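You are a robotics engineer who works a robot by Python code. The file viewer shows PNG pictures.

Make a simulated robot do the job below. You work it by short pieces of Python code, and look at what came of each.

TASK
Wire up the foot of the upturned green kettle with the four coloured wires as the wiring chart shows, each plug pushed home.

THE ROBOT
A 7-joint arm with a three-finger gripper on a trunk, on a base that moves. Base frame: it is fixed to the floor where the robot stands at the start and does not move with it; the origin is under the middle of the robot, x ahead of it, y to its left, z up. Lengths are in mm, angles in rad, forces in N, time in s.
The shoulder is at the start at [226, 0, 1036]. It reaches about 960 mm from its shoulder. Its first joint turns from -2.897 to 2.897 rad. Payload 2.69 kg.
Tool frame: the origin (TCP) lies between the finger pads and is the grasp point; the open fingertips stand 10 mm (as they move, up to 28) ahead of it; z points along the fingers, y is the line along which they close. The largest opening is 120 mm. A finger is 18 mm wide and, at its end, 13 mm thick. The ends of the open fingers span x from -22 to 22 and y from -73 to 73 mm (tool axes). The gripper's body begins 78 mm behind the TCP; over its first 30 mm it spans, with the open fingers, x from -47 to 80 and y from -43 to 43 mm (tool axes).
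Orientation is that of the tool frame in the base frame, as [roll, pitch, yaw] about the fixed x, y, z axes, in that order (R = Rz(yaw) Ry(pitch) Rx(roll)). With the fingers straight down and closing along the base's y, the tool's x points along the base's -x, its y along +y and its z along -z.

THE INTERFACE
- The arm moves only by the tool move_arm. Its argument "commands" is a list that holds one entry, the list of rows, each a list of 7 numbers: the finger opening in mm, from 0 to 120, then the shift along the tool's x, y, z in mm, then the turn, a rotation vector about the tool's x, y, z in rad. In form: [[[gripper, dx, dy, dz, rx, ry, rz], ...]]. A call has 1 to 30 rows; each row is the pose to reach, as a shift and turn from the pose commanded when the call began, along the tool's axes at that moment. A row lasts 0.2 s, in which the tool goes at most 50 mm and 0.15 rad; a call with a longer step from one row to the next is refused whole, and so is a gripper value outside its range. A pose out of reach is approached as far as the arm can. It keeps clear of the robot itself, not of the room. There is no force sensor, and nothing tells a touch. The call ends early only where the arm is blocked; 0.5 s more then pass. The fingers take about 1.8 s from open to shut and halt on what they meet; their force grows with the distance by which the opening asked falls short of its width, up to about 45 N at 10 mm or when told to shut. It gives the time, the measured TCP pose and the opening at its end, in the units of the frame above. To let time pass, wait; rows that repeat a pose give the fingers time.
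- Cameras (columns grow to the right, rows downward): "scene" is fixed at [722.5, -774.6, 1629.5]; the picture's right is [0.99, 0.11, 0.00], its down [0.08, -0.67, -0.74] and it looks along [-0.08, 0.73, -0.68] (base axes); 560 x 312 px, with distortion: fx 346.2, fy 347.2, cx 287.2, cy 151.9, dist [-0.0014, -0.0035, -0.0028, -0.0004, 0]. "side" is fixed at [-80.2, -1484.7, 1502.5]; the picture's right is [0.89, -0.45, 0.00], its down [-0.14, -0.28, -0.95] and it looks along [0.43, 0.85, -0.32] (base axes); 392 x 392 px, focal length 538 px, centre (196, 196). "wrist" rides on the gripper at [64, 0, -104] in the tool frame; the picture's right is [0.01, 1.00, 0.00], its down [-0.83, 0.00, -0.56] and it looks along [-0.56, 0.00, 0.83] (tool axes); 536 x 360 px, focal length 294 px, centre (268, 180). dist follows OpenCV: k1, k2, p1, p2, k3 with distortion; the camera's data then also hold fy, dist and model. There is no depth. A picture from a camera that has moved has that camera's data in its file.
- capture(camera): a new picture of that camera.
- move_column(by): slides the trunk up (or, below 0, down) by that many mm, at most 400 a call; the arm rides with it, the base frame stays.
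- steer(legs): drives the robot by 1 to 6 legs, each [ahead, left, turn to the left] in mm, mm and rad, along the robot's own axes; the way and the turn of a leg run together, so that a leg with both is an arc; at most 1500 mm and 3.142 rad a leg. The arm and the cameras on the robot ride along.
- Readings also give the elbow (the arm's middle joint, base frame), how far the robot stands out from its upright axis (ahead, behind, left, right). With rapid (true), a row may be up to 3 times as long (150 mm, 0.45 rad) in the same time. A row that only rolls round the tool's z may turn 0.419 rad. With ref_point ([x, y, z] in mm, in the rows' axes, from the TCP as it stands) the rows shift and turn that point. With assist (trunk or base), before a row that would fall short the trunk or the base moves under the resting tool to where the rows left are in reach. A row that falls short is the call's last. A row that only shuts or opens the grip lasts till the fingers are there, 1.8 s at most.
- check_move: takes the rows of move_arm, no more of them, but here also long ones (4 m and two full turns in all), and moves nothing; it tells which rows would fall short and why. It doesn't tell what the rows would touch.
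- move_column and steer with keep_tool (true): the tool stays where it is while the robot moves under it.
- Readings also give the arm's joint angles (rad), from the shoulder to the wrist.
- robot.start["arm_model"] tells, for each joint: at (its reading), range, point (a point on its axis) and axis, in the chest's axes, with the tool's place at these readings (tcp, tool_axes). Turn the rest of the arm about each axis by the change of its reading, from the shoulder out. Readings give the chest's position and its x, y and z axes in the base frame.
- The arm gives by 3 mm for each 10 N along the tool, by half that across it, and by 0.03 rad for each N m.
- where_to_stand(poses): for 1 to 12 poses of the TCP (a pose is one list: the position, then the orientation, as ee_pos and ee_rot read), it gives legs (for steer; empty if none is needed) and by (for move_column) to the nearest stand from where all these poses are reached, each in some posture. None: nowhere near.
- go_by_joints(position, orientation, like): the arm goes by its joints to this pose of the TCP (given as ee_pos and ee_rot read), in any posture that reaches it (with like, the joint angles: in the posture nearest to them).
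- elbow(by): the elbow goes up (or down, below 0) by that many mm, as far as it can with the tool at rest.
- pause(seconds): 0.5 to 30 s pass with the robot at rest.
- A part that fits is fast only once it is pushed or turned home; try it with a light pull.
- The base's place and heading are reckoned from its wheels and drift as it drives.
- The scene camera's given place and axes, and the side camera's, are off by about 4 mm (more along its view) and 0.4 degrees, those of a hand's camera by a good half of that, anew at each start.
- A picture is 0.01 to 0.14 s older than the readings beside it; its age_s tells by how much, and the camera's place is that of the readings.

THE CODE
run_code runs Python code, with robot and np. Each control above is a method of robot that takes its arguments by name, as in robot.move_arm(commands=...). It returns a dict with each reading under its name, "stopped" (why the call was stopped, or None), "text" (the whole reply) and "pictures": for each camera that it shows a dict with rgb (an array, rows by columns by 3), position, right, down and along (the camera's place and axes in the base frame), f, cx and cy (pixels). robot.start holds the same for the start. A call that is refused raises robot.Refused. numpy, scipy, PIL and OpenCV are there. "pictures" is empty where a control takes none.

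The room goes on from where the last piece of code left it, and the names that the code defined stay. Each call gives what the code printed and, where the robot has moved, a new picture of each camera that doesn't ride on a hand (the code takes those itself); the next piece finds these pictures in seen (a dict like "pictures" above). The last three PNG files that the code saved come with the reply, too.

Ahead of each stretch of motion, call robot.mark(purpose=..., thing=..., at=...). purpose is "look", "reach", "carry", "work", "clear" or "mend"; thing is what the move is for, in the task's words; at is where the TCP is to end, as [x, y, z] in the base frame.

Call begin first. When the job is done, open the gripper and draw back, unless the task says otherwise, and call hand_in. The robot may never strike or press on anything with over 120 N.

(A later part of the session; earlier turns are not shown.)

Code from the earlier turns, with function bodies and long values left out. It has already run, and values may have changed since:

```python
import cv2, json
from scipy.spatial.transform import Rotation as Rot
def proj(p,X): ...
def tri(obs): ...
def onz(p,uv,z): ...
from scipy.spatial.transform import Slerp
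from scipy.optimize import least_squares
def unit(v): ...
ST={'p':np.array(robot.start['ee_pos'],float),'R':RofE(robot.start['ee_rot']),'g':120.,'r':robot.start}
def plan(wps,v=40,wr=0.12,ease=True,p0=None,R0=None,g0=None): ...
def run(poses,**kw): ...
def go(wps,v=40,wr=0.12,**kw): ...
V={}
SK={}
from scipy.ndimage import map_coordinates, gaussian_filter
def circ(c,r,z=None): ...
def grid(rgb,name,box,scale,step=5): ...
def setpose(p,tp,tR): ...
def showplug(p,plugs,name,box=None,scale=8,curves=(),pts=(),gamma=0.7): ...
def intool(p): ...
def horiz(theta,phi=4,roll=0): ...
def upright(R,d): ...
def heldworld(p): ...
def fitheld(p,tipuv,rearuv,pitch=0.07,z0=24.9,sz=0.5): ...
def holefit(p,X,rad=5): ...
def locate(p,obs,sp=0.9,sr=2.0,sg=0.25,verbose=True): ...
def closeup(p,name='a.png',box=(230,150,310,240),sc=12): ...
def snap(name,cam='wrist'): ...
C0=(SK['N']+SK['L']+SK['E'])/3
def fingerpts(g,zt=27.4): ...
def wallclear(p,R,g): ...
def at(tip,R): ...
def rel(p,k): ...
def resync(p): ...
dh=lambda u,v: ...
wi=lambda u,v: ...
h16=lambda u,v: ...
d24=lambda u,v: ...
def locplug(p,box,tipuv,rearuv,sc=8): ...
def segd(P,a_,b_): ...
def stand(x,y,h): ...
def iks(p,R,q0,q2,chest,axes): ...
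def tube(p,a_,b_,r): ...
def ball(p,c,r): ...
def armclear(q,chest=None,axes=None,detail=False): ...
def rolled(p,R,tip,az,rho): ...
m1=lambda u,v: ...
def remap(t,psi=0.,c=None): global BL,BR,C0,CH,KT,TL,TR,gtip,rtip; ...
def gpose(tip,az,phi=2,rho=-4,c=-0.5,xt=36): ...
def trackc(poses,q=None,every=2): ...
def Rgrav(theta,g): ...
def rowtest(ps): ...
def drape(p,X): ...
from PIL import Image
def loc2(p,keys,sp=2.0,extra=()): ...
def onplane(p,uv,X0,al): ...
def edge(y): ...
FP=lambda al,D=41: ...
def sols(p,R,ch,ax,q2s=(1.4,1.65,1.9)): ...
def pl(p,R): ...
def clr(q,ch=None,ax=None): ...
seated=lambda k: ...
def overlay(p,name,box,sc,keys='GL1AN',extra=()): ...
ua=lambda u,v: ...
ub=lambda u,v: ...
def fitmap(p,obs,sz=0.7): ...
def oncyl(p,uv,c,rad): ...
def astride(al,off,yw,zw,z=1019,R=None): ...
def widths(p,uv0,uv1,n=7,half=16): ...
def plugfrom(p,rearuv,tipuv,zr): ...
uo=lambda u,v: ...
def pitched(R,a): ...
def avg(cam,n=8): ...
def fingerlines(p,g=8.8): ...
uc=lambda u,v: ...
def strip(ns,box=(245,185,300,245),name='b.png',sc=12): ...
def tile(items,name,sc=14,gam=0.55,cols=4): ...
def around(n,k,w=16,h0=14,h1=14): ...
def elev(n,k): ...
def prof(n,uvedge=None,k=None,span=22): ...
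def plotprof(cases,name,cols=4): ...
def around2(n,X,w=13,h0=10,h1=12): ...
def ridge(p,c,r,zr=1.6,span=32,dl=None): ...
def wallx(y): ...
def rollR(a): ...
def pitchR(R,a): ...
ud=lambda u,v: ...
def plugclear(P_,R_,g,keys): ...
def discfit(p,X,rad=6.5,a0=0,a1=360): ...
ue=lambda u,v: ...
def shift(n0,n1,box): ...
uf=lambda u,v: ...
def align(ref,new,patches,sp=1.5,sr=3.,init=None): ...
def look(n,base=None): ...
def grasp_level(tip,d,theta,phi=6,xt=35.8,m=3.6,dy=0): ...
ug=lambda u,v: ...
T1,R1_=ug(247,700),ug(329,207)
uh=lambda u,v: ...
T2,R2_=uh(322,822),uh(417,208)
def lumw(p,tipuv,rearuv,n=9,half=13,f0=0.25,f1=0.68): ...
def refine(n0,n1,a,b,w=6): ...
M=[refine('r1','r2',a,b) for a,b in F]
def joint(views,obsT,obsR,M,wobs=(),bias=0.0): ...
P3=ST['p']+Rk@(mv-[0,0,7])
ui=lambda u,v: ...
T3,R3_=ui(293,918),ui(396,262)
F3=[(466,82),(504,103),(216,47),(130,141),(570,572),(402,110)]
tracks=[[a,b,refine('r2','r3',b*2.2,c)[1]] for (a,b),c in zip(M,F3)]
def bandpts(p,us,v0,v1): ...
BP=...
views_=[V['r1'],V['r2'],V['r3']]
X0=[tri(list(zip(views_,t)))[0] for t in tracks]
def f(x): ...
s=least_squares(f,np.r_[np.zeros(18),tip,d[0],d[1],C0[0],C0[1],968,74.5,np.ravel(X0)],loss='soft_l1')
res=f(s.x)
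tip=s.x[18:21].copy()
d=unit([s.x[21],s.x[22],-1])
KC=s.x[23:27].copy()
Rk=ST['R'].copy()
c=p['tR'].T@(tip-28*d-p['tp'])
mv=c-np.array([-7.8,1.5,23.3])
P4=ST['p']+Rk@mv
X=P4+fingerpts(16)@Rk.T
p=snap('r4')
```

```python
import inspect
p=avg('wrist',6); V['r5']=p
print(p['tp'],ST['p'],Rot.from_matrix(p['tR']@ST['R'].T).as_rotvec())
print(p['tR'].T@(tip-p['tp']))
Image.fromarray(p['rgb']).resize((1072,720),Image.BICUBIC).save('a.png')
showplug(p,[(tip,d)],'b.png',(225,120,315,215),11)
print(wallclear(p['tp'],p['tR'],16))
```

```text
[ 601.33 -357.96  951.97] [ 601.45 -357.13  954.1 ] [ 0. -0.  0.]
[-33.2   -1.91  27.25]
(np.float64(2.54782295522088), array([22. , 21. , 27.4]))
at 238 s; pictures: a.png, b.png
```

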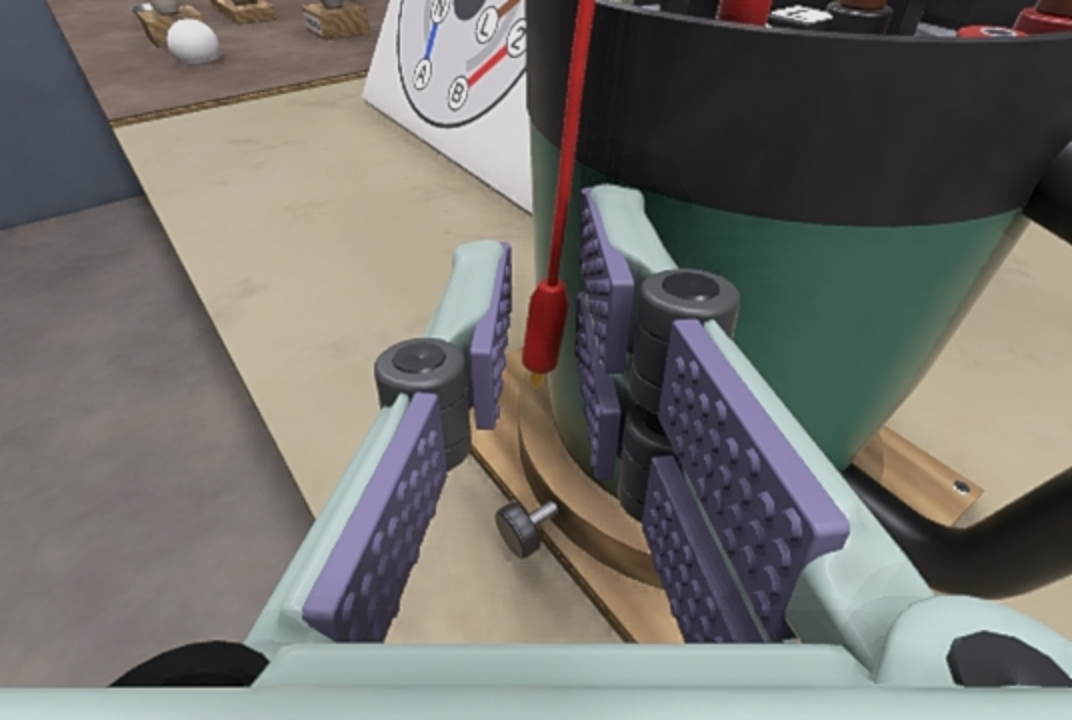

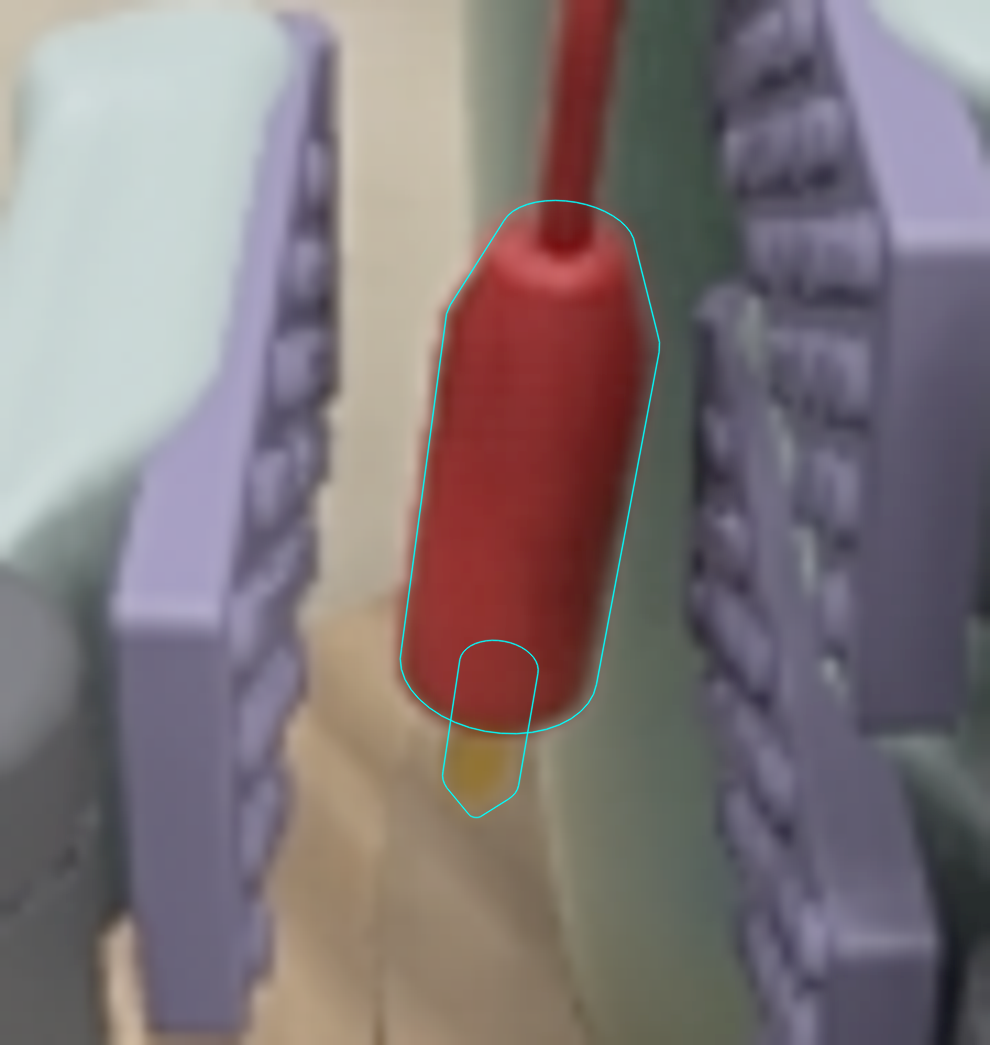

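```python
pn=ST['p']+ST['R']@np.array([2.2,-0.4,0.])
robot.mark(purpose='reach',thing='red wire, free plug',at=[float(x) for x in pn])
r=run([(pn,ST['R'],16),(pn,ST['R'],16),(pn,ST['R'],3)])
p=avg('wrist',6); V['r6']=p
print(p['tp'],p['tp']-ST['p'],r['gripper_width'])
Image.fromarray(p['rgb']).resize((1072,720),Image.BICUBIC).save('a.png')
showplug(p,[(p['tp']+p['tR']@np.array([-35.8,-0.4,27.3]),p['tR']@unit([-1,0,0.13]))],'b.png',(235,125,305,210),12)
```

```text
t 238.7 pos [ 601.1 -357.3  954.7] err [-0.16 -0.65 -1.57] roterr(mrad) [ 0.6  -0.73 -1.02] g 9.5 stopped None
  q [1.604, 1.536, -1.712, 2.424, -0.463, 0.269, -1.267] elbow [225.1, -802.8, 1019.5] chest [101.1, -443.6, 1034.6]
[ 601.38 -356.73  954.05] [ 0.13 -0.08 -2.22] 9.5
at 239 s; pictures: scene, side, a.png, b.png
```

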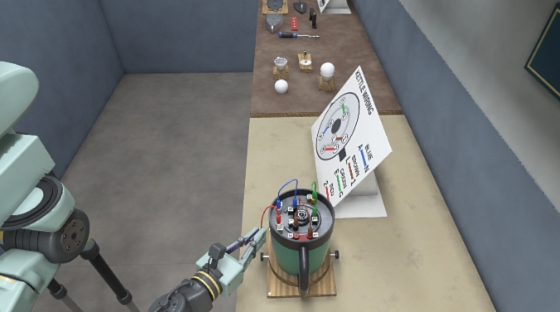

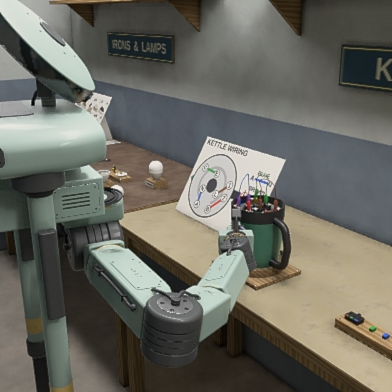

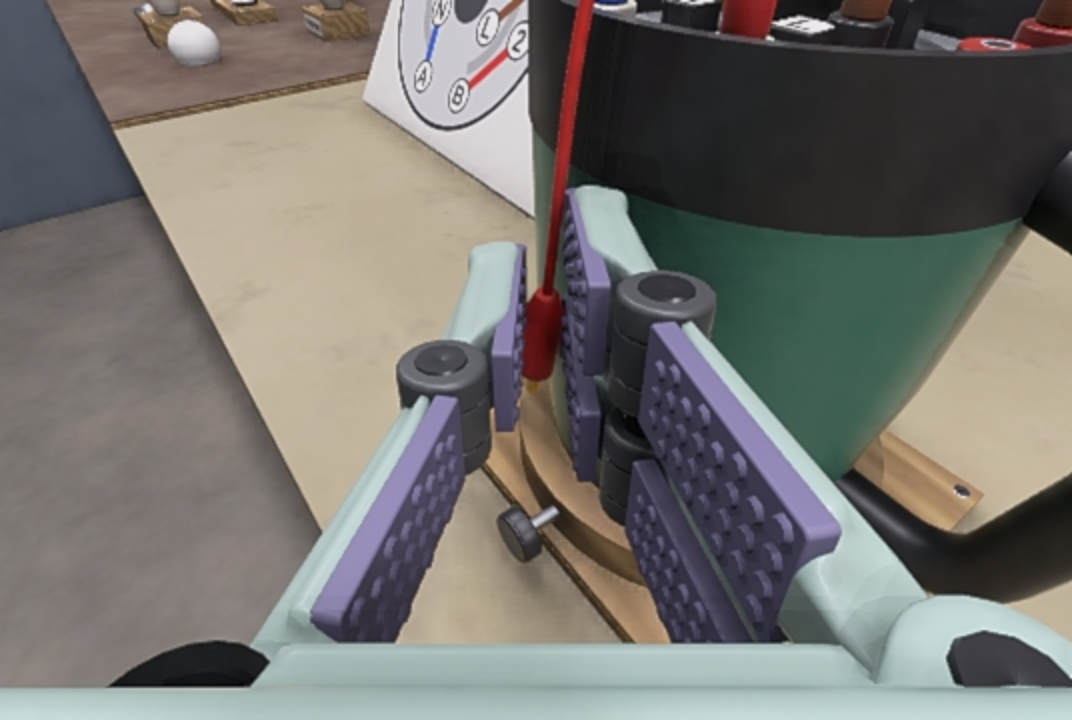

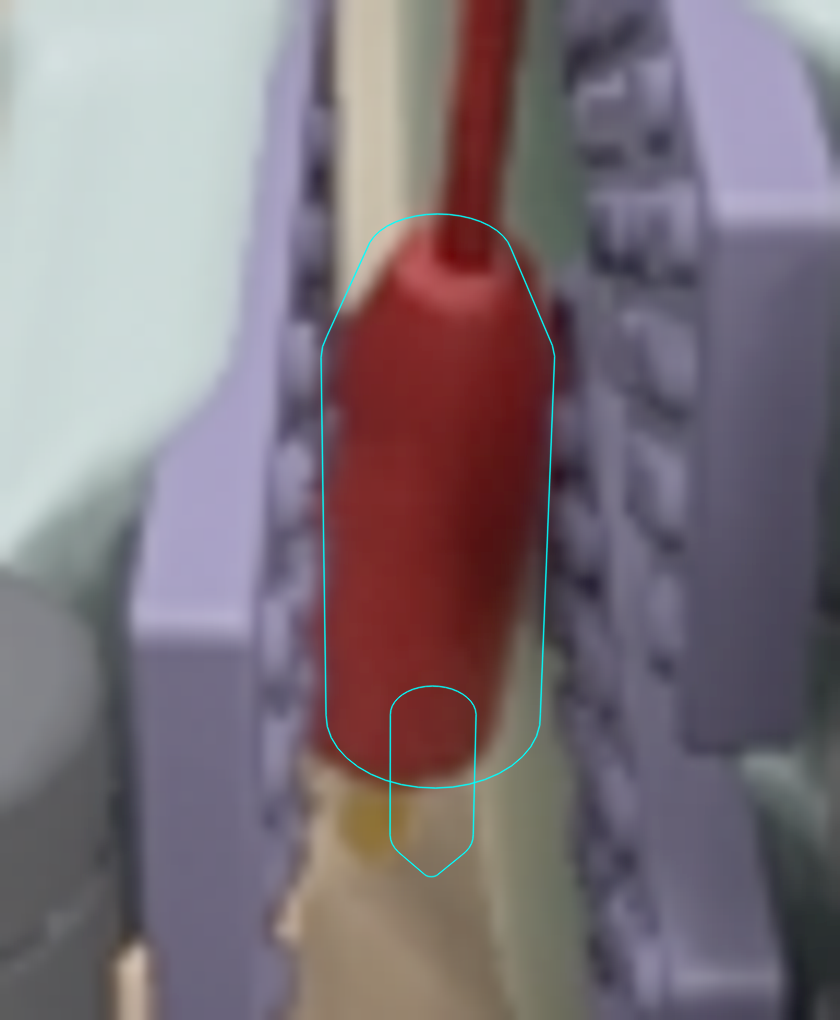

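```python
r=robot.capture(camera='wrist'); print(r['text'])
print(list(V.keys()))
print({k:V[k].get('g') for k in V if isinstance(V[k],dict) and 'g' in V[k]})
```

```text
taken
['k1', 'k2', 'b1', 'b2', 'b3', 'b4', 'b4s', 'b4d', 'c1', 'c1s', 'c1d', 'c1b', 'c2', 'c3', 'c4', 'c5', 'c6', 'c7', 'c7s', 'c7d', 'c8', 'd0', 'd1', 'd1d', 'd2', 'd3', 'e1', 'e1s', 'e1d', 'e2', 'e3', 'e4', 'e5', 'e6', 'f1', 'f2', 'g1', 'g1s', 'g1d', 'g2', 'g2s', 'g2d', 'g2b', 'g3', 'g3s', 'g4', 'g5', 'g6', 'h1', 'h1s', 'h1d', 'i1', 'i2', 'i2d', 'i3', 'i4', 'j1', 'j2', 'j3', 'j4', 'j5', 'j6', 'j7', 'j7s', 'j7d', 'm1', 'm1s', 'm1d', 'm2', 'm3', 'm3d', 'm4', 'm5', 'm5d', 'm6', 'm7', 'n1', 'n1s', 'n1d', 'n2', 'n2s', 'n2d', 'n3', 'n3s', 'n3d', 'n4', 'n5', 'n6', 'n6b', 'n7', 'n8', 'n8s', 'n8d', 'o1', 'o1s', 'o1d', 'o2', 'o2s', 'o2d', 'o3', 'o3s', 'o3d', 'o4', 'o4s', 'o4d', 'o5', 'o5s', 'o6', 'o6s', 'o7', 'o7s', 'o8', 'o9', 'o9s', 'o9d', 'tmp', 'o10', 'o11', 'o12', 'o13', 'o14', 'o15', 'o16', 'o17', 'p1', 'p1s', 'p1d', 'q1', 'q2', 'q3', 'q3s', 'q3d', 'q4', 'q4s', 'q4d', 'q5', 'q6', 'q7', 'q8', 'q9', 'q9s', 'q9d', 'q10', 'q11', 'q12', 'q13', 'q14', 'q15', 'q16', 'q17', 'q18', 'q19', 'q20', 'q21', 'r0s', 'r0d', 'r1', 'r1s', 'r1d', 'r2', 'r3', 'r4', 'r5', 'r6']
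{'b2': 22.2, 'b3': 9.3, 'b4': 9.3, 'c1': 9.3, 'c1b': 9.3, 'c2': 9.3, 'c3': 9.3, 'c4': 9.3, 'c5': 9.3, 'c6': 9.3, 'c7': 9.3, 'c8': 22.7, 'd0': 22.7, 'd1': 22.7, 'd2': 17.1, 'd3': 9.7, 'e1': 9.7, 'e2': 9.7, 'e3': 9.7, 'e4': 9.7, 'e5': 9.7, 'e6': 22.3, 'f1': 22.3, 'f2': 9.2, 'g1': 9.2, 'g2': 9.2, 'g2b': 9.2, 'g3': 9.2, 'g4': 9.6, 'g5': 9.2, 'g6': 9.2, 'h1': 21.1, 'i1': 21.1, 'i2': 20.5, 'i3': 17.7, 'i4': 10.0, 'j1': 10.0, 'j2': 10.0, 'j3': 10.0, 'j4': 10.0, 'j5': 10.0, 'j6': 10.0, 'j7': 21.5, 'm1': 21.5, 'm2': 21.5, 'm3': 21.5, 'm4': 21.5, 'm5': 20.6, 'm6': 20.6, 'm7': 9.5, 'n1': 9.5, 'n2': 9.5, 'n3': 9.5, 'n4': 9.5, 'n5': 9.5, 'n6': 9.5, 'n6b': 9.5, 'n7': 9.5, 'n8': 9.5, 'o1': 25.2, 'o2': 25.2, 'o3': 22.2, 'o4': 22.2, 'o5': 20.2, 'o6': 20.2, 'o7': 20.2, 'o8': 8.8, 'o9': 8.8, 'tmp': 9.5, 'o10': 8.8, 'o11': 8.8, 'o12': 8.8, 'o13': 8.8, 'o14': 8.8, 'o15': 8.8, 'o16': 8.8, 'o17': 8.8, 'p1': 29.7, 'q1': 20.7, 'q2': 9.0, 'q3': 9.0, 'q4': 9.0, 'q5': 9.0, 'q6': 9.0, 'q7': 9.0, 'q8': 9.0, 'q9': 9.4, 'q10': 9.4, 'q11': 9.4, 'q12': 9.4, 'q13': 9.4, 'q14': 8.9, 'q15': 8.9, 'q16': 8.9, 'q17': 8.9, 'q18': 8.9, 'q19': 8.9, 'q20': 8.9, 'q21': 8.9, 'r1': 19.2, 'r2': 19.2, 'r3': 15.9, 'r4': 15.9, 'r5': 15.9, 'r6': 9.5}
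at 239 s; pictures: none, as the robot has not moved
```

```python
strip(['b4','e1','g1','j1','n1','o9','q3','r6'],(250,135,290,205),'a.png',6)
p=avg('wrist',10); V['r6']=p
Image.fromarray(np.clip(255*(np.array(Image.fromarray(p['rgb']).crop((250,135,290,205)).resize((600,1050),Image.BICUBIC))/255.)**0.6,0,255).astype(np.uint8)).save('b.png')
```

```text
at 239 s; pictures: a.png, b.png
```

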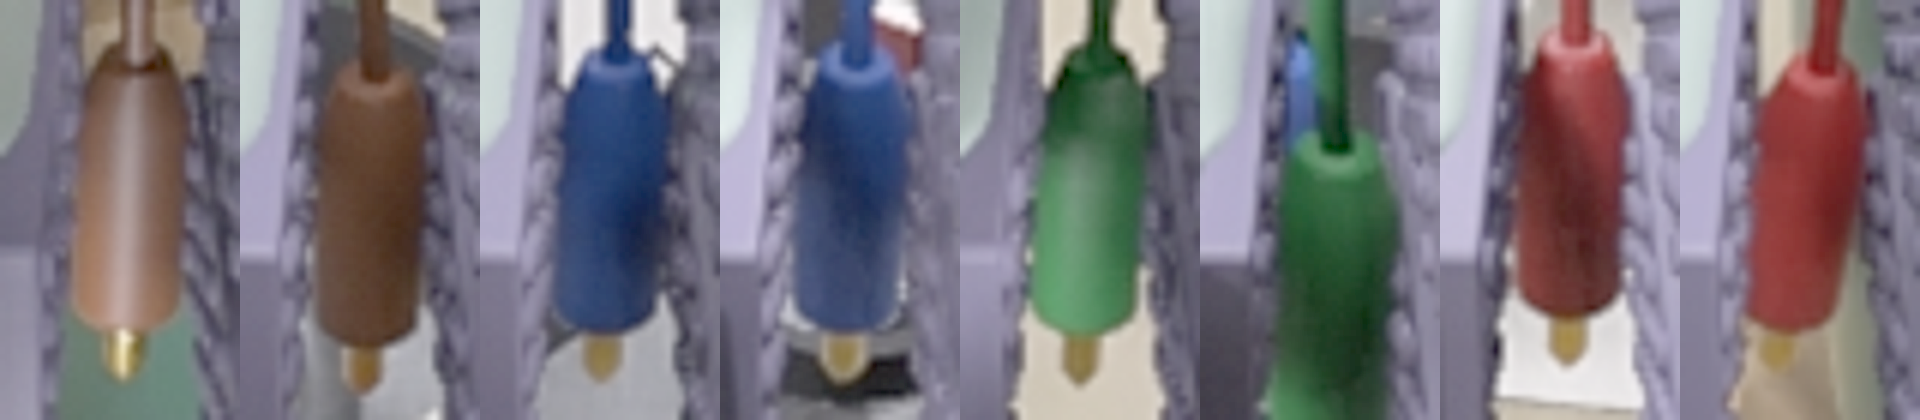

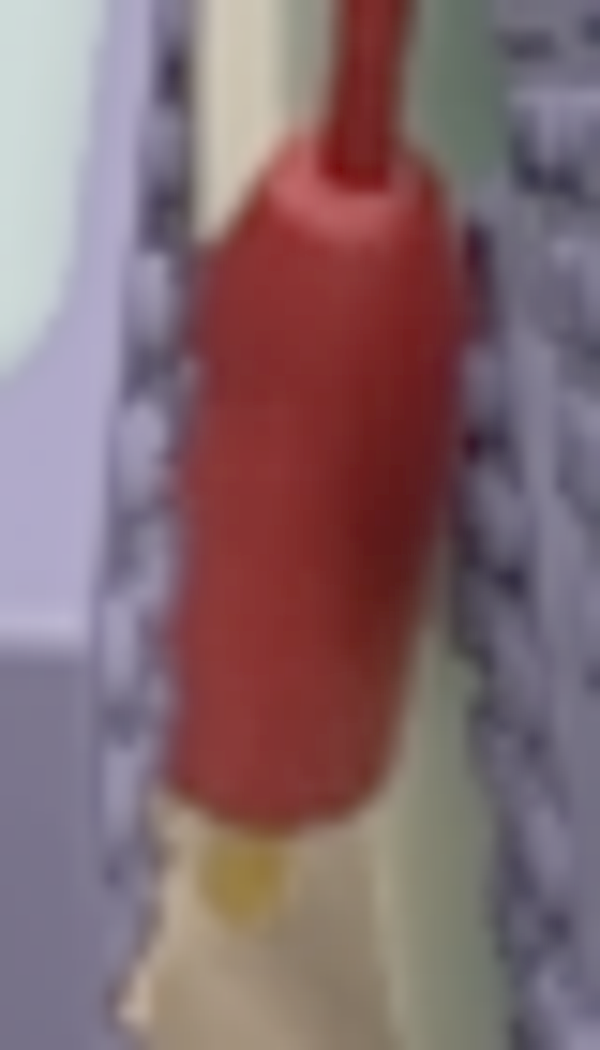

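```python
strip(['d3','e1','f2','g1','i4','j1','q2','q3'],(250,135,290,205),'a.png',6)
H=fitheld(p,np.array([250+240/15,135+945/15]),np.array([250+352/15,135+178/15]),0.14,23.5)
showplug(p,[(p['tp']+p['tR']@H[0],p['tR']@H[1])],'b.png',(250,135,290,205),15)
# project finger tips for reference
q=intool(p)
for P_ in [[-9,-4.75,27.4],[9,-4.75,27.4],[-4,4.75,27.4],[-22,4.75,27.4],[4,4.75,27.4],[22,4.75,27.4]]: print(P_,proj(q,np.array(P_)),(proj(q,np.array(P_))-[250,135])*15)
```

```text
held [-35.83  -3.12  27.1   -0.11   0.13] [ 0.04 -0.53 -0.04  0.41 -0.54 -0.23]
[-9, -4.75, 27.4] [262.75 154.91] [191.18 298.64]
[9, -4.75, 27.4] [262.48 121.21] [ 187.24 -206.81]
[-4, 4.75, 27.4] [281.92 146.09] [478.76 166.31]
[-22, 4.75, 27.4] [280.91 176.61] [463.72 624.17]
[4, 4.75, 27.4] [282.41 131.13] [486.12 -58.08]
[22, 4.75, 27.4] [283.64  93.75] [ 504.53 -618.76]
at 239 s; pictures: a.png, b.png
```

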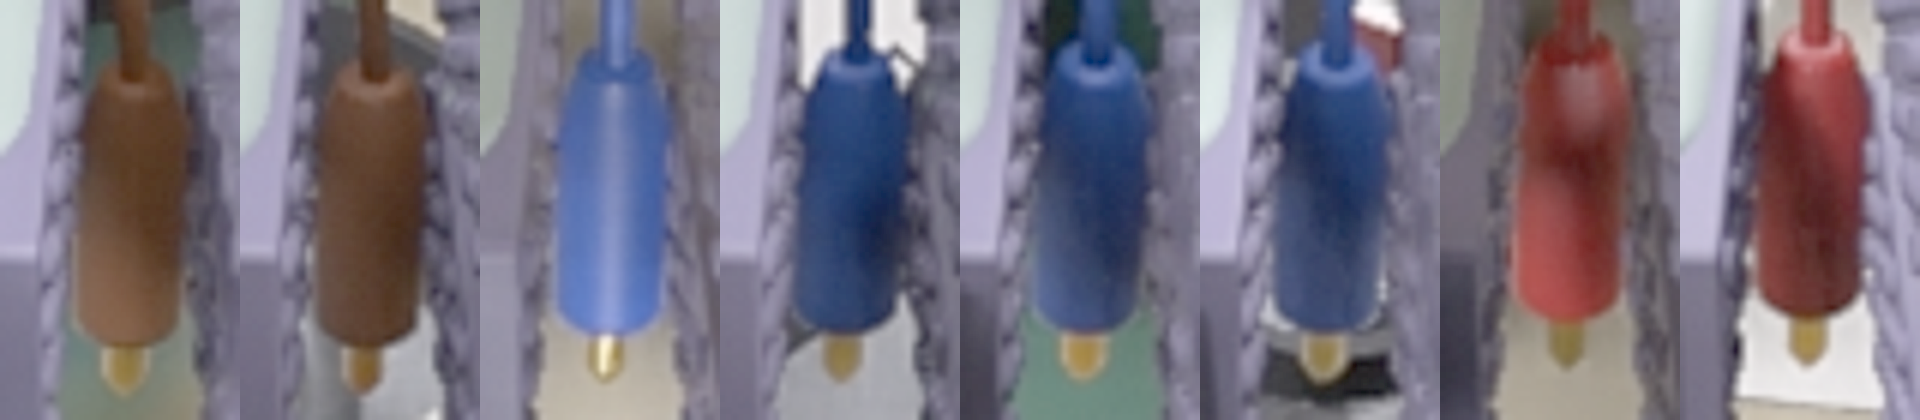

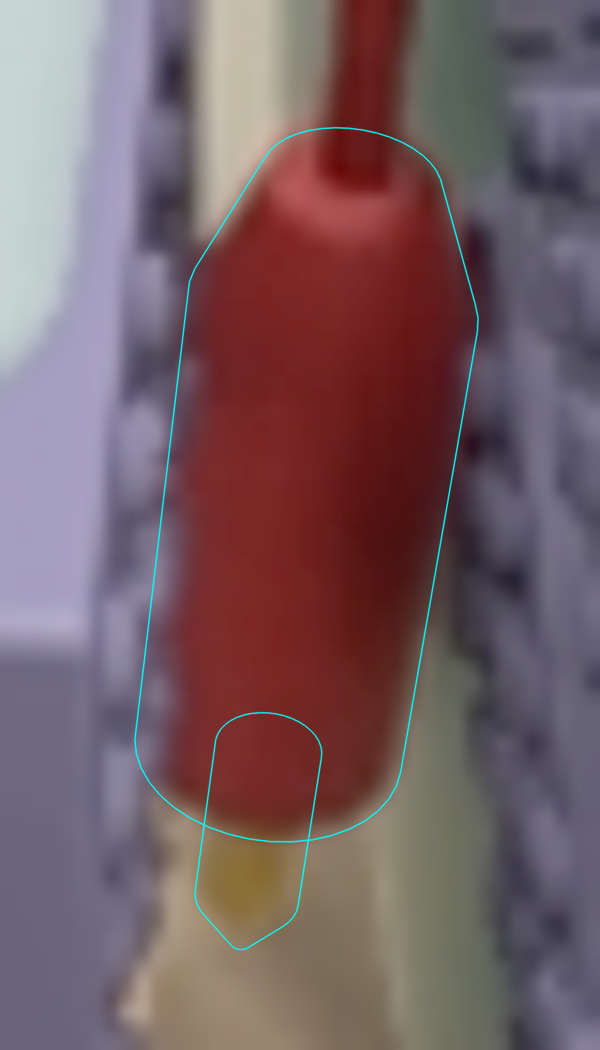

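```python
HELD=H
R2=upright(horiz(85),HELD[1]); print(R2, np.degrees(np.arctan2(R2[1,2],R2[0,2])))
t0,_=heldworld(p); print(t0)
R0_=ST['R']; sl=Slerp([0,1],Rot.from_matrix([R0_,R2]))
Ri=lambda s:sl(s).as_matrix()
wps=[at([604,-341,935],Ri(0.02)),at([601,-346,985],Ri(0.12)),at([610,-358,1016],Ri(0.3)),at([650,-376,1022],Ri(0.65)),at([688,-372,1018],Ri(0.95)),at(SK['2']+[-1.0,0,13.5],R2)]
ps=plan(wps,v=26,wr=0.1); print(len(ps))
for P_,R_,g_ in ps: print(P_+R_@HELD[0],round(wallclear(P_,R_,9.5)[0],1),plugclear(P_,R_,9.5,'BL1'))
rowtest(ps)
Pf=at(SK['2']-[0,0,9.7],R2)[0]; print('final',Pf,wallclear(Pf,R2,9.5),plugclear(Pf,R2,9.5,'BL1'),plugclear(Pf,R2,16,'BL1'))
X=Pf+fingerpts(9.5)@R2.T; print('lowest finger z',X[:,2].min())
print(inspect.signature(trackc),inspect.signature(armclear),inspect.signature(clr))
```

```text
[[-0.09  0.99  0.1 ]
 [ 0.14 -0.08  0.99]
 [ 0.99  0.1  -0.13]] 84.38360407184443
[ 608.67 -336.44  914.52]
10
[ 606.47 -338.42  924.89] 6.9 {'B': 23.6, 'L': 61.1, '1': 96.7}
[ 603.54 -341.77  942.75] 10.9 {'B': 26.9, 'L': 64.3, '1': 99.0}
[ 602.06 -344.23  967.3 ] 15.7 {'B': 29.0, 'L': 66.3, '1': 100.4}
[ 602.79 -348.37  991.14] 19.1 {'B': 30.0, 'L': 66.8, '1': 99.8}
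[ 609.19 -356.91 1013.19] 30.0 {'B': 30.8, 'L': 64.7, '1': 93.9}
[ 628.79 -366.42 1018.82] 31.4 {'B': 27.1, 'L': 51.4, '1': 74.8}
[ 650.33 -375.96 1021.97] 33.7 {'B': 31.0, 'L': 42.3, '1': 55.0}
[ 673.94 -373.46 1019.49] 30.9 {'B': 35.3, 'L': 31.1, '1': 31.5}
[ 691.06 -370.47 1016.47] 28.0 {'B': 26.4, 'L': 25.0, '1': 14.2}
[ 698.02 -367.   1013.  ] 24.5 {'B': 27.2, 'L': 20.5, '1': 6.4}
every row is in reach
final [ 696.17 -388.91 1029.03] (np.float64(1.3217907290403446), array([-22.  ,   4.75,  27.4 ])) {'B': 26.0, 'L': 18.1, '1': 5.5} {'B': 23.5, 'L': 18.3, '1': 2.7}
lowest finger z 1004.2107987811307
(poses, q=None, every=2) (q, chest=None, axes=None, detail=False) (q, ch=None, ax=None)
at 239 s; pictures: scene, side
```

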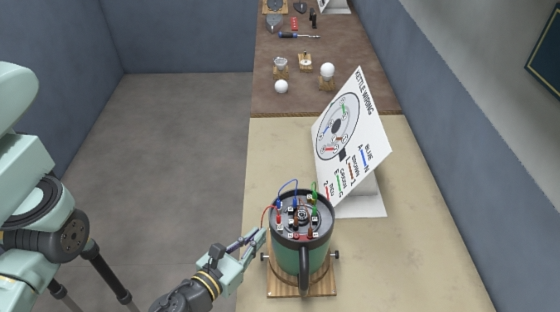

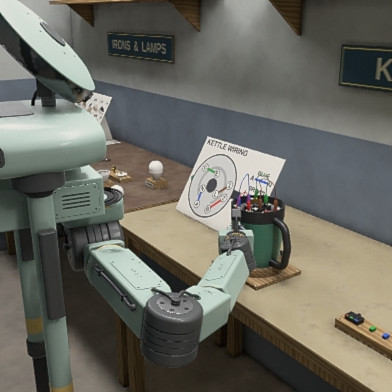

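```python
for th in (65,70,75,80,85):
    R2=upright(horiz(th),HELD[1]); Pf=at(SK['2']-[0,0,9.7],R2)[0]
    X=Pf+fingerpts(16)@R2.T; rr=np.linalg.norm((X-C0)[:,:2],axis=1); m=(rr>66)&(rr<80)
    print(th,Pf,plugclear(Pf,R2,9.5,'BL1'),plugclear(Pf,R2,16,'BL1'),'rim',X[m,2].min()-1002.9)
    ps_=plan([at([604,-341,935],ST['R']),at([601,-346,1000],ST['R']),at(SK['2']+[0,0,13],R2),at(SK['2']-[0,0,15],R2)],v=40)
    print('  ',trackc(ps_))
```

```text
65 [ 688.84 -386.62 1029.03] {'B': 25.7, 'L': 14.3, '1': 7.9} {'B': 22.5, 'L': 14.1, '1': 5.8} rim 3.130106466307211
0 [ 599. -360.  967.] [1.62, 1.56, -1.67, 2.44, -0.44, 0.28, -1.24] err 0.0 [337.  77.]
2 [ 594. -365. 1026.] [1.65, 1.65, -1.51, 2.44, -0.35, 0.32, -1.14] err 0.0 [367.  88.]
4 [ 647. -378. 1046.] [1.53, 1.63, -1.46, 2.25, -0.36, 0.42, -1.18] err 0.0 [352.  70.]
6 [ 689. -387. 1036.] [1.43, 1.57, -1.48, 2.11, -0.39, 0.49, -1.26] err 0.0 [333.  56.]
7 [ 689. -387. 1024.] [1.43, 1.55, -1.51, 2.11, -0.4, 0.49, -1.27] err 0.0 [329.  51.]
   [ 1.43  1.55 -1.51  2.11 -0.4   0.49 -1.27]
70 [ 690.59 -387.43 1029.03] {'B': 25.4, 'L': 15.4, '1': 7.5} {'B': 22.3, 'L': 15.5, '1': 5.0} rim 3.2439983830604433
0 [ 598. -360.  968.] [1.62, 1.56, -1.67, 2.44, -0.44, 0.28, -1.24] err 0.0 [338.  77.]
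2 [ 594. -365. 1027.] [1.65, 1.65, -1.5, 2.44, -0.35, 0.32, -1.14] err 0.0 [367.  88.]
4 [ 648. -378. 1046.] [1.51, 1.61, -1.46, 2.21, -0.35, 0.49, -1.2] err 0.0 [351.  69.]
6 [ 691. -387. 1036.] [1.39, 1.54, -1.47, 2.03, -0.37, 0.62, -1.3] err 0.0 [332.  57.]
7 [ 691. -387. 1024.] [1.39, 1.52, -1.49, 2.03, -0.38, 0.62, -1.31] err 0.0 [328.  52.]
   [ 1.39  1.52 -1.49  2.03 -0.38  0.62 -1.31]
75 [ 692.4  -388.09 1029.03] {'B': 25.4, 'L': 16.5, '1': 7.0} {'B': 22.4, 'L': 16.6, '1': 4.4} rim 3.2439983830604433
0 [ 598. -360.  968.] [1.62, 1.56, -1.67, 2.44, -0.44, 0.28, -1.24] err 0.0 [338.  77.]
2 [ 594. -365. 1028.] [1.65, 1.65, -1.5, 2.44, -0.35, 0.32, -1.14] err 0.0 [367.  88.]
4 [ 649. -379. 1046.] [1.48, 1.59, -1.45, 2.17, -0.34, 0.56, -1.22] err 0.0 [349.  68.]
6 [ 692. -388. 1036.] [1.35, 1.52, -1.45, 1.95, -0.35, 0.74, -1.33] err 0.0 [330.  58.]
7 [ 692. -388. 1024.] [1.35, 1.5, -1.47, 1.95, -0.36, 0.74, -1.35] err 0.0 [326.  52.]
   [ 1.35  1.5  -1.47  1.95 -0.36  0.74 -1.35]
80 [ 694.27 -388.58 1029.03] {'B': 25.6, 'L': 17.6, '1': 6.2} {'B': 22.8, 'L': 17.4, '1': 3.7} rim 3.2439983830604433
0 [ 598. -360.  968.] [1.62, 1.56, -1.67, 2.44, -0.44, 0.28, -1.24] err 0.0 [338.  77.]
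2 [ 594. -366. 1031.] [1.65, 1.65, -1.49, 2.44, -0.35, 0.32, -1.14] err 0.0 [369.  89.]
4 [ 651. -379. 1046.] [1.46, 1.57, -1.45, 2.13, -0.33, 0.63, -1.25] err 0.0 [347.  67.]
6 [ 694. -389. 1036.] [1.3, 1.51, -1.44, 1.87, -0.33, 0.86, -1.37] err 0.0 [328.  56.]
7 [ 694. -389. 1024.] [1.3, 1.49, -1.46, 1.87, -0.34, 0.86, -1.38] err 0.0 [324.  50.]
   [ 1.3   1.49 -1.46  1.87 -0.34  0.86 -1.38]
85 [ 696.17 -388.91 1029.03] {'B': 26.0, 'L': 18.1, '1': 5.5} {'B': 23.5, 'L': 18.3, '1': 2.7} rim 3.2439983830604433
0 [ 598. -360.  968.] [1.62, 1.56, -1.67, 2.44, -0.44, 0.28, -1.24] err 0.0 [338.  77.]
2 [ 594. -365. 1028.] [1.65, 1.65, -1.5, 2.44, -0.35, 0.32, -1.14] err 0.0 [368.  89.]
4 [ 637. -376. 1045.] [1.49, 1.57, -1.45, 2.18, -0.33, 0.6, -1.23] err 0.0 [352.  71.]
6 [ 688. -387. 1051.] [1.28, 1.52, -1.41, 1.84, -0.3, 0.93, -1.36] err 0.0 [332.  61.]
8 [ 696. -389. 1024.] [1.25, 1.48, -1.45, 1.79, -0.32, 0.97, -1.41] err 0.0 [321.  47.]
   [ 1.25  1.48 -1.45  1.79 -0.32  0.97 -1.41]
at 239 s; pictures: none, as the robot has not moved
```

```python
R2=upright(horiz(72),HELD[1]); sl=Slerp([0,1],Rot.from_matrix([ST['R'],R2])); Ri=lambda s:sl(s).as_matrix()
wps=[at([604.5,-340.5,937],Ri(0.02)),at([603,-345,987],Ri(0.15)),at([613,-357,1018],Ri(0.35)),at([650,-372,1023],Ri(0.7)),at([686,-371,1019],Ri(0.95)),at(SK['2']+[-1.5,0,13.5],R2)]
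ps=plan(wps,v=24,wr=0.1); print(len(ps),min(wallclear(P_,R_,9.5)[0] for P_,R_,g_ in ps))
robot.mark(purpose='carry',thing='red wire, plug for socket 2',at=[float(x) for x in ps[-1][0]])
r=run(ps)
p=avg('wrist',8); V['s1']=p
Image.fromarray(p['rgb']).resize((1072,720),Image.BICUBIC).save('a.png')
closeup(p,'b.png',(225,135,315,235),10); rel(p,'2')
```

```text
11 6.089465589273161
t 241.3 pos [ 689.3 -388.  1050.8] err [-0.51 -0.29 -1.43] roterr(mrad) [ 4.9   4.68 -1.78] g 9.5 stopped None
  q [1.381, 1.55, -1.445, 2.004, -0.342, 0.663, -1.297] elbow [303.0, -792.0, 1033.8] chest [100.1, -444.6, 1038.9]
Traceback (most recent call last):
  File "code193", line 8, in <module>
    closeup(p,'b.png',(225,135,315,235),10); rel(p,'2')
    ~~~~~~~^^^^^^^^^^^^^^^^^^^^^^^^^^^^^^^^
  File "code28", line 16, in closeup
    showplug(p,[heldworld(p)],name,box,sc,curves=[circ(SK[k],2.0) for k in SK]+[circ(SK[k],6.5) for k in SK])
                                                  ~~~~^^^^^^^^^^^
  File "code10", line 15, in circ
    def circ(c,r,z=None): return np.stack([c[0]+r*np.cos(th),c[1]+r*np.sin(th),0*th+(c[2] if z is None else z)],1)
                                 ~~~~~~~~^^^^^^^^^^^^^^^^^^^^^^^^^^^^^^^^^^^^^^^^^^^^^^^^^^^^^^^^^^^^^^^^^^^^^^^^^
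numpy.exceptions.AxisError: axis 1 is out of bounds for array of dimension 1
at 241 s; pictures: scene, side, a.png
```

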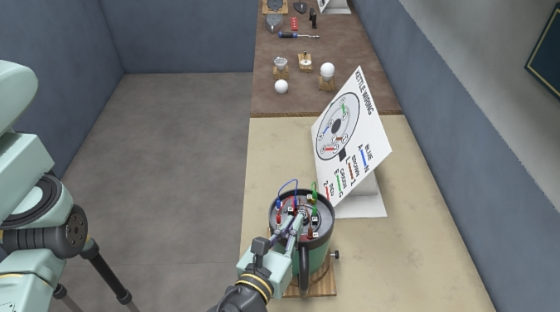

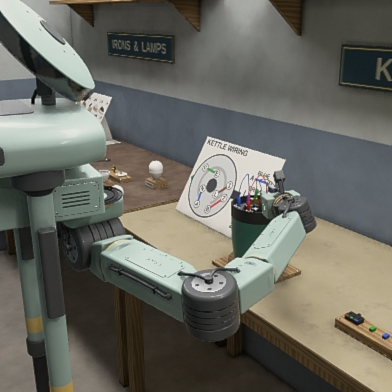

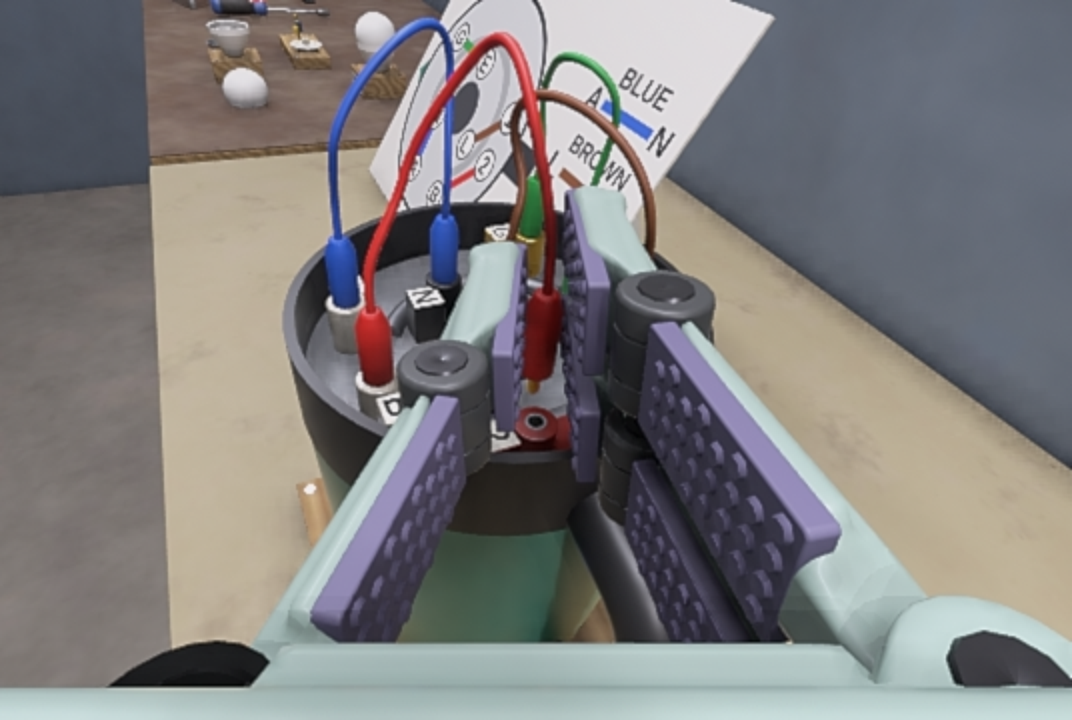

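```python
th=np.linspace(0,2*np.pi,73)
closeup(p,'b.png',(225,135,315,240),10); rel(p,'2')
overlay(p,'a.png',(135,90,345,245),6,keys='GANB')
```

```text
tip-socket [-2.26  0.33 12.67] offset [-0.67  0.17 -0.9 ]
at 241 s; pictures: b.png, a.png
```

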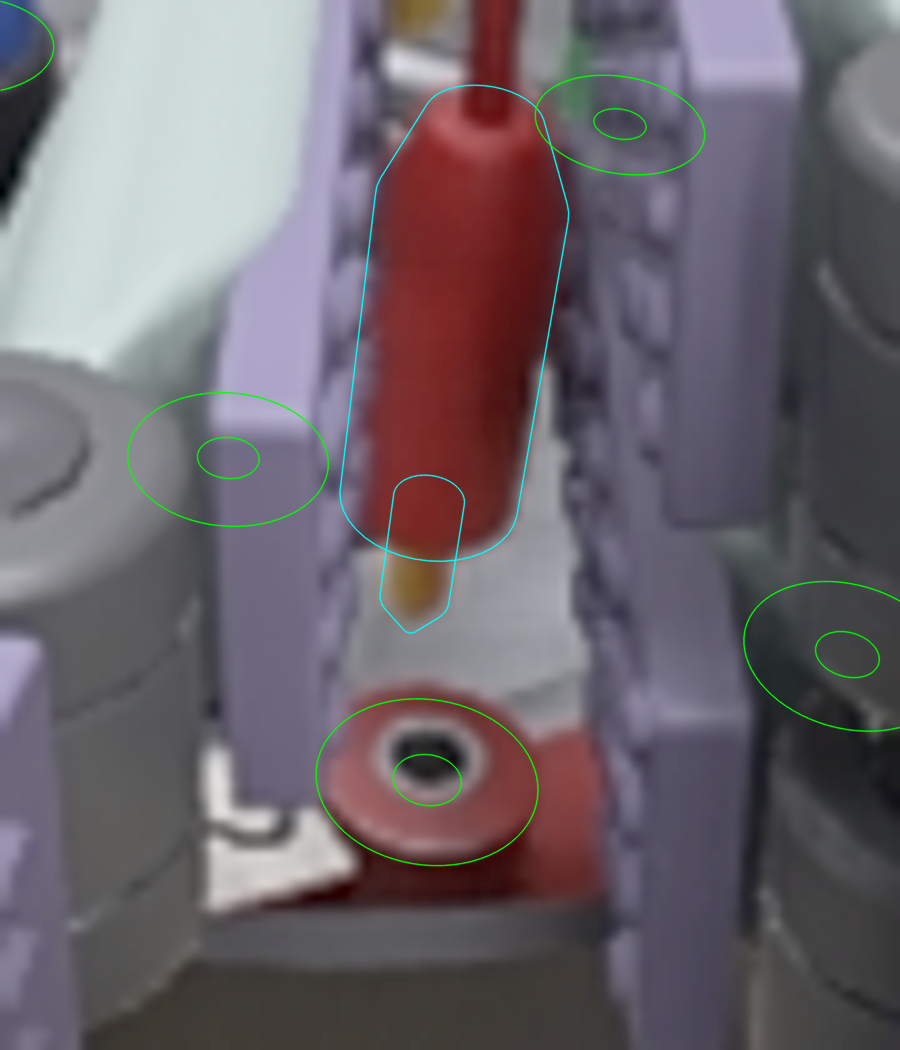

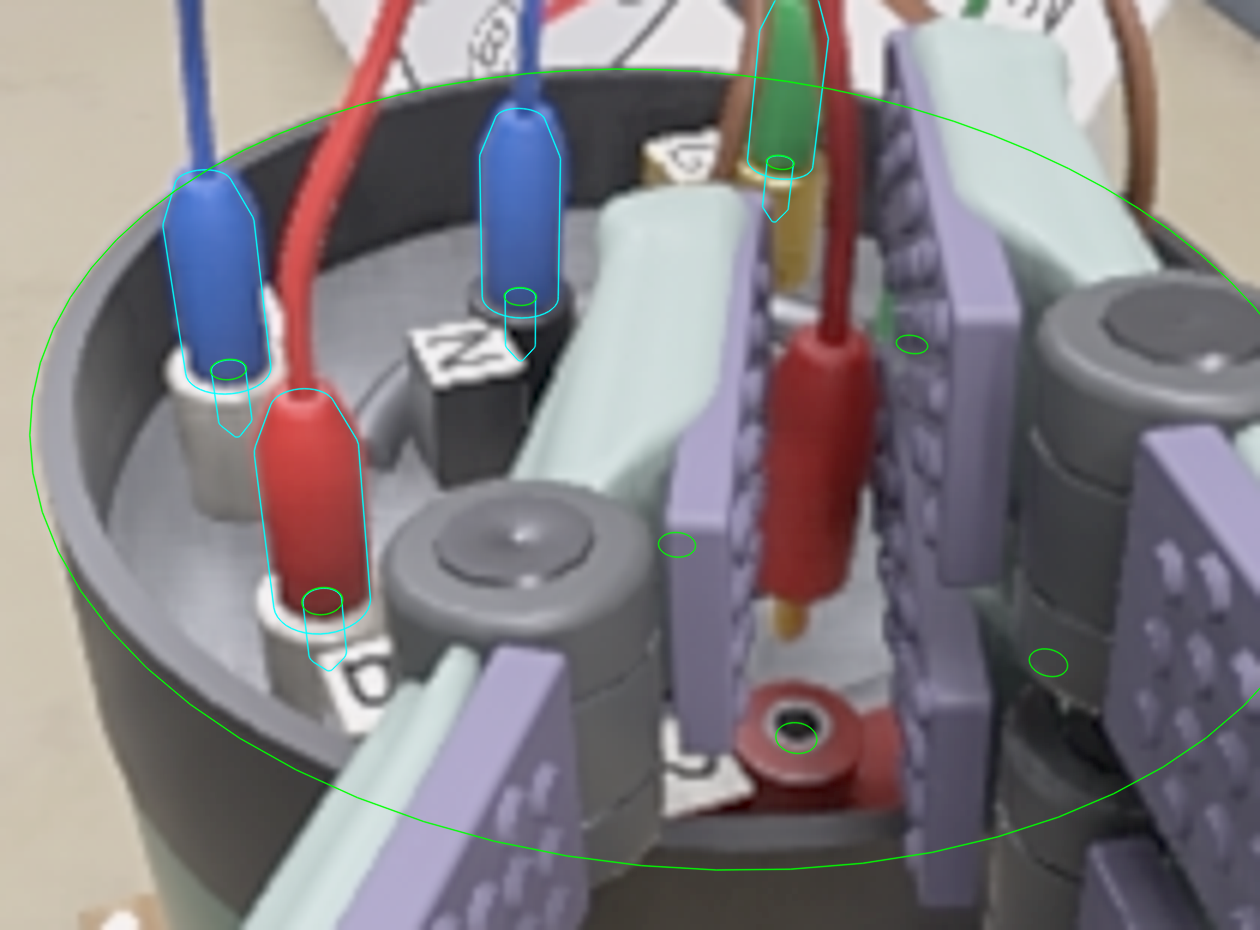

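```python
setpose(p,*p['prior'])
h2,s_=holefit(p,SK['2']+[0.4,1.6,0]); print(h2,s_,proj(p,SK['2']))
obs=[(SK['2'],h2)]
for k,a0,a1 in (('A',130,330),('B',130,270),('2',200,420)):
    uv,s_,dx=discfit(p,SK[k]+[0.2,1.0,0],6.5,a0,a1); print(k,uv,s_,dx+[0.2,1.0],proj(p,SK[k]))
    if k!='2': obs.append((SK[k],uv))
locate(p,obs,sp=2,sr=2.5); rel(p,'2')
showplug(p,[seated(k) for k in 'ABNG'],'a.png',(135,90,345,245),6,curves=[circ(SK[k],6.5) for k in 'ABN2G']+[circ(C0,r_,C0[2]+3.4) for r_ in (71,74.3)])
```

```text
[267.83 210.74] 76.31216495104549 [267.73 212.99]
A [172.61 151.39] 77.29583342638657 [-0.29  0.28] [173.08 151.57]
B [188.92 189.55] 75.28687430390698 [0.17 0.52] [188.73 190.17]
2 [267.5  211.98] 12.793371261772208 [0.11 0.78] [267.73 212.99]
pose shift [-0.31 -1.31 -0.09  2.87  2.99 -5.78] resid [-0.18  0.56  0.3  -0.27 -0.08 -0.34]

tip-socket [-2.56 -0.92 12.61] offset [-0.98 -1.15 -0.99]
at 241 s; pictures: a.png
```

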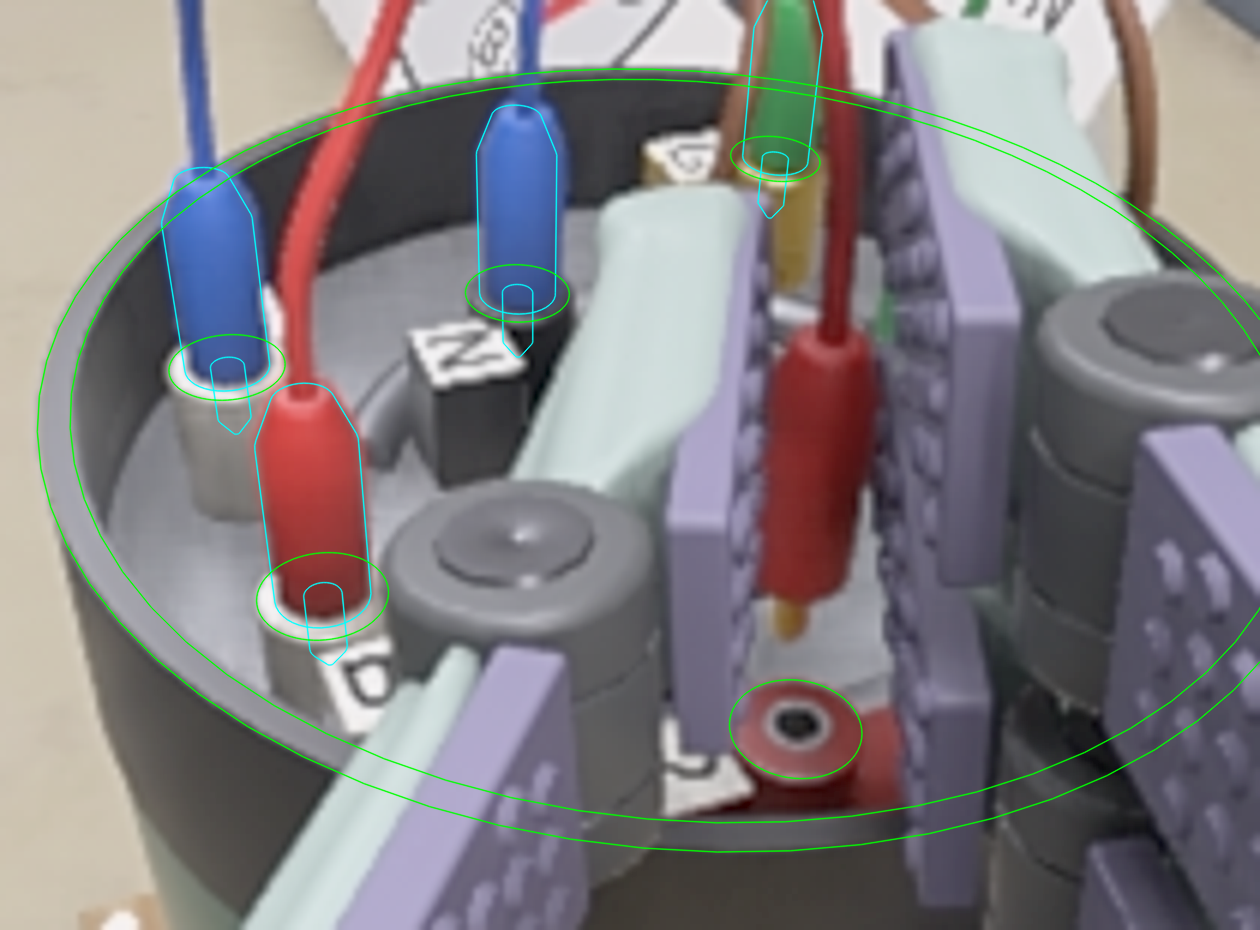

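```python
V['s1']=p
def bigcrop(q,box,sc,g=0.6): return np.clip(255*(np.array(Image.fromarray(q['rgb']).crop(box).resize(((box[2]-box[0])*sc,(box[3]-box[1])*sc),Image.BICUBIC))/255.)**g,0,255).astype(np.uint8)
box=(255,135,285,205)
ims=[bigcrop(V[n],box,14) for n in ('q3','q4','q5','s1')]
A_=np.hstack(ims)
for y in range(0,70,5): cv2.line(A_,(0,y*14),(8,y*14),(0,255,0),1); cv2.putText(A_,str(135+y),(10,y*14+4),0,0.4,(0,255,0))
Image.fromarray(A_).save('a.png')
q=intool(p)
for pit in (0.05,0.08,0.13,0.18,0.22):
    d_=unit([-1,-0.11,pit]); c=np.array([-8,0,23.4]); t_=c+28*d_
    u=unit(np.cross(d_,np.cross(t_-q['position'],d_)))
    print(pit,t_,proj(q,t_)[1],proj(q,t_-9.7*d_+4.75*u*-1)[1],proj(q,t_-9.7*d_+4.75*u)[1],proj(q,t_-34.3*d_)[1])
```

```text
0.05 [-35.8   -3.06  24.79] 200.30989733438514 191.98472278905922 181.0739787837565 145.99127818163214
0.08 [-35.74  -3.05  25.62] 199.30495044601244 191.5155318849714 180.2577566806863 146.19405676177973
0.13 [-35.6   -3.04  26.99] 197.5868575127226 190.68227001310865 178.87465692653115 146.5523610938564
0.18 [-35.4   -3.01  28.33] 195.8270539138486 189.79254051217174 177.4722853910929 146.9331747761472
0.22 [-35.19  -2.99  29.38] 194.39873952670595 189.04639208006057 176.34356449999015 147.251563901726
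at 241 s; pictures: a.png
```

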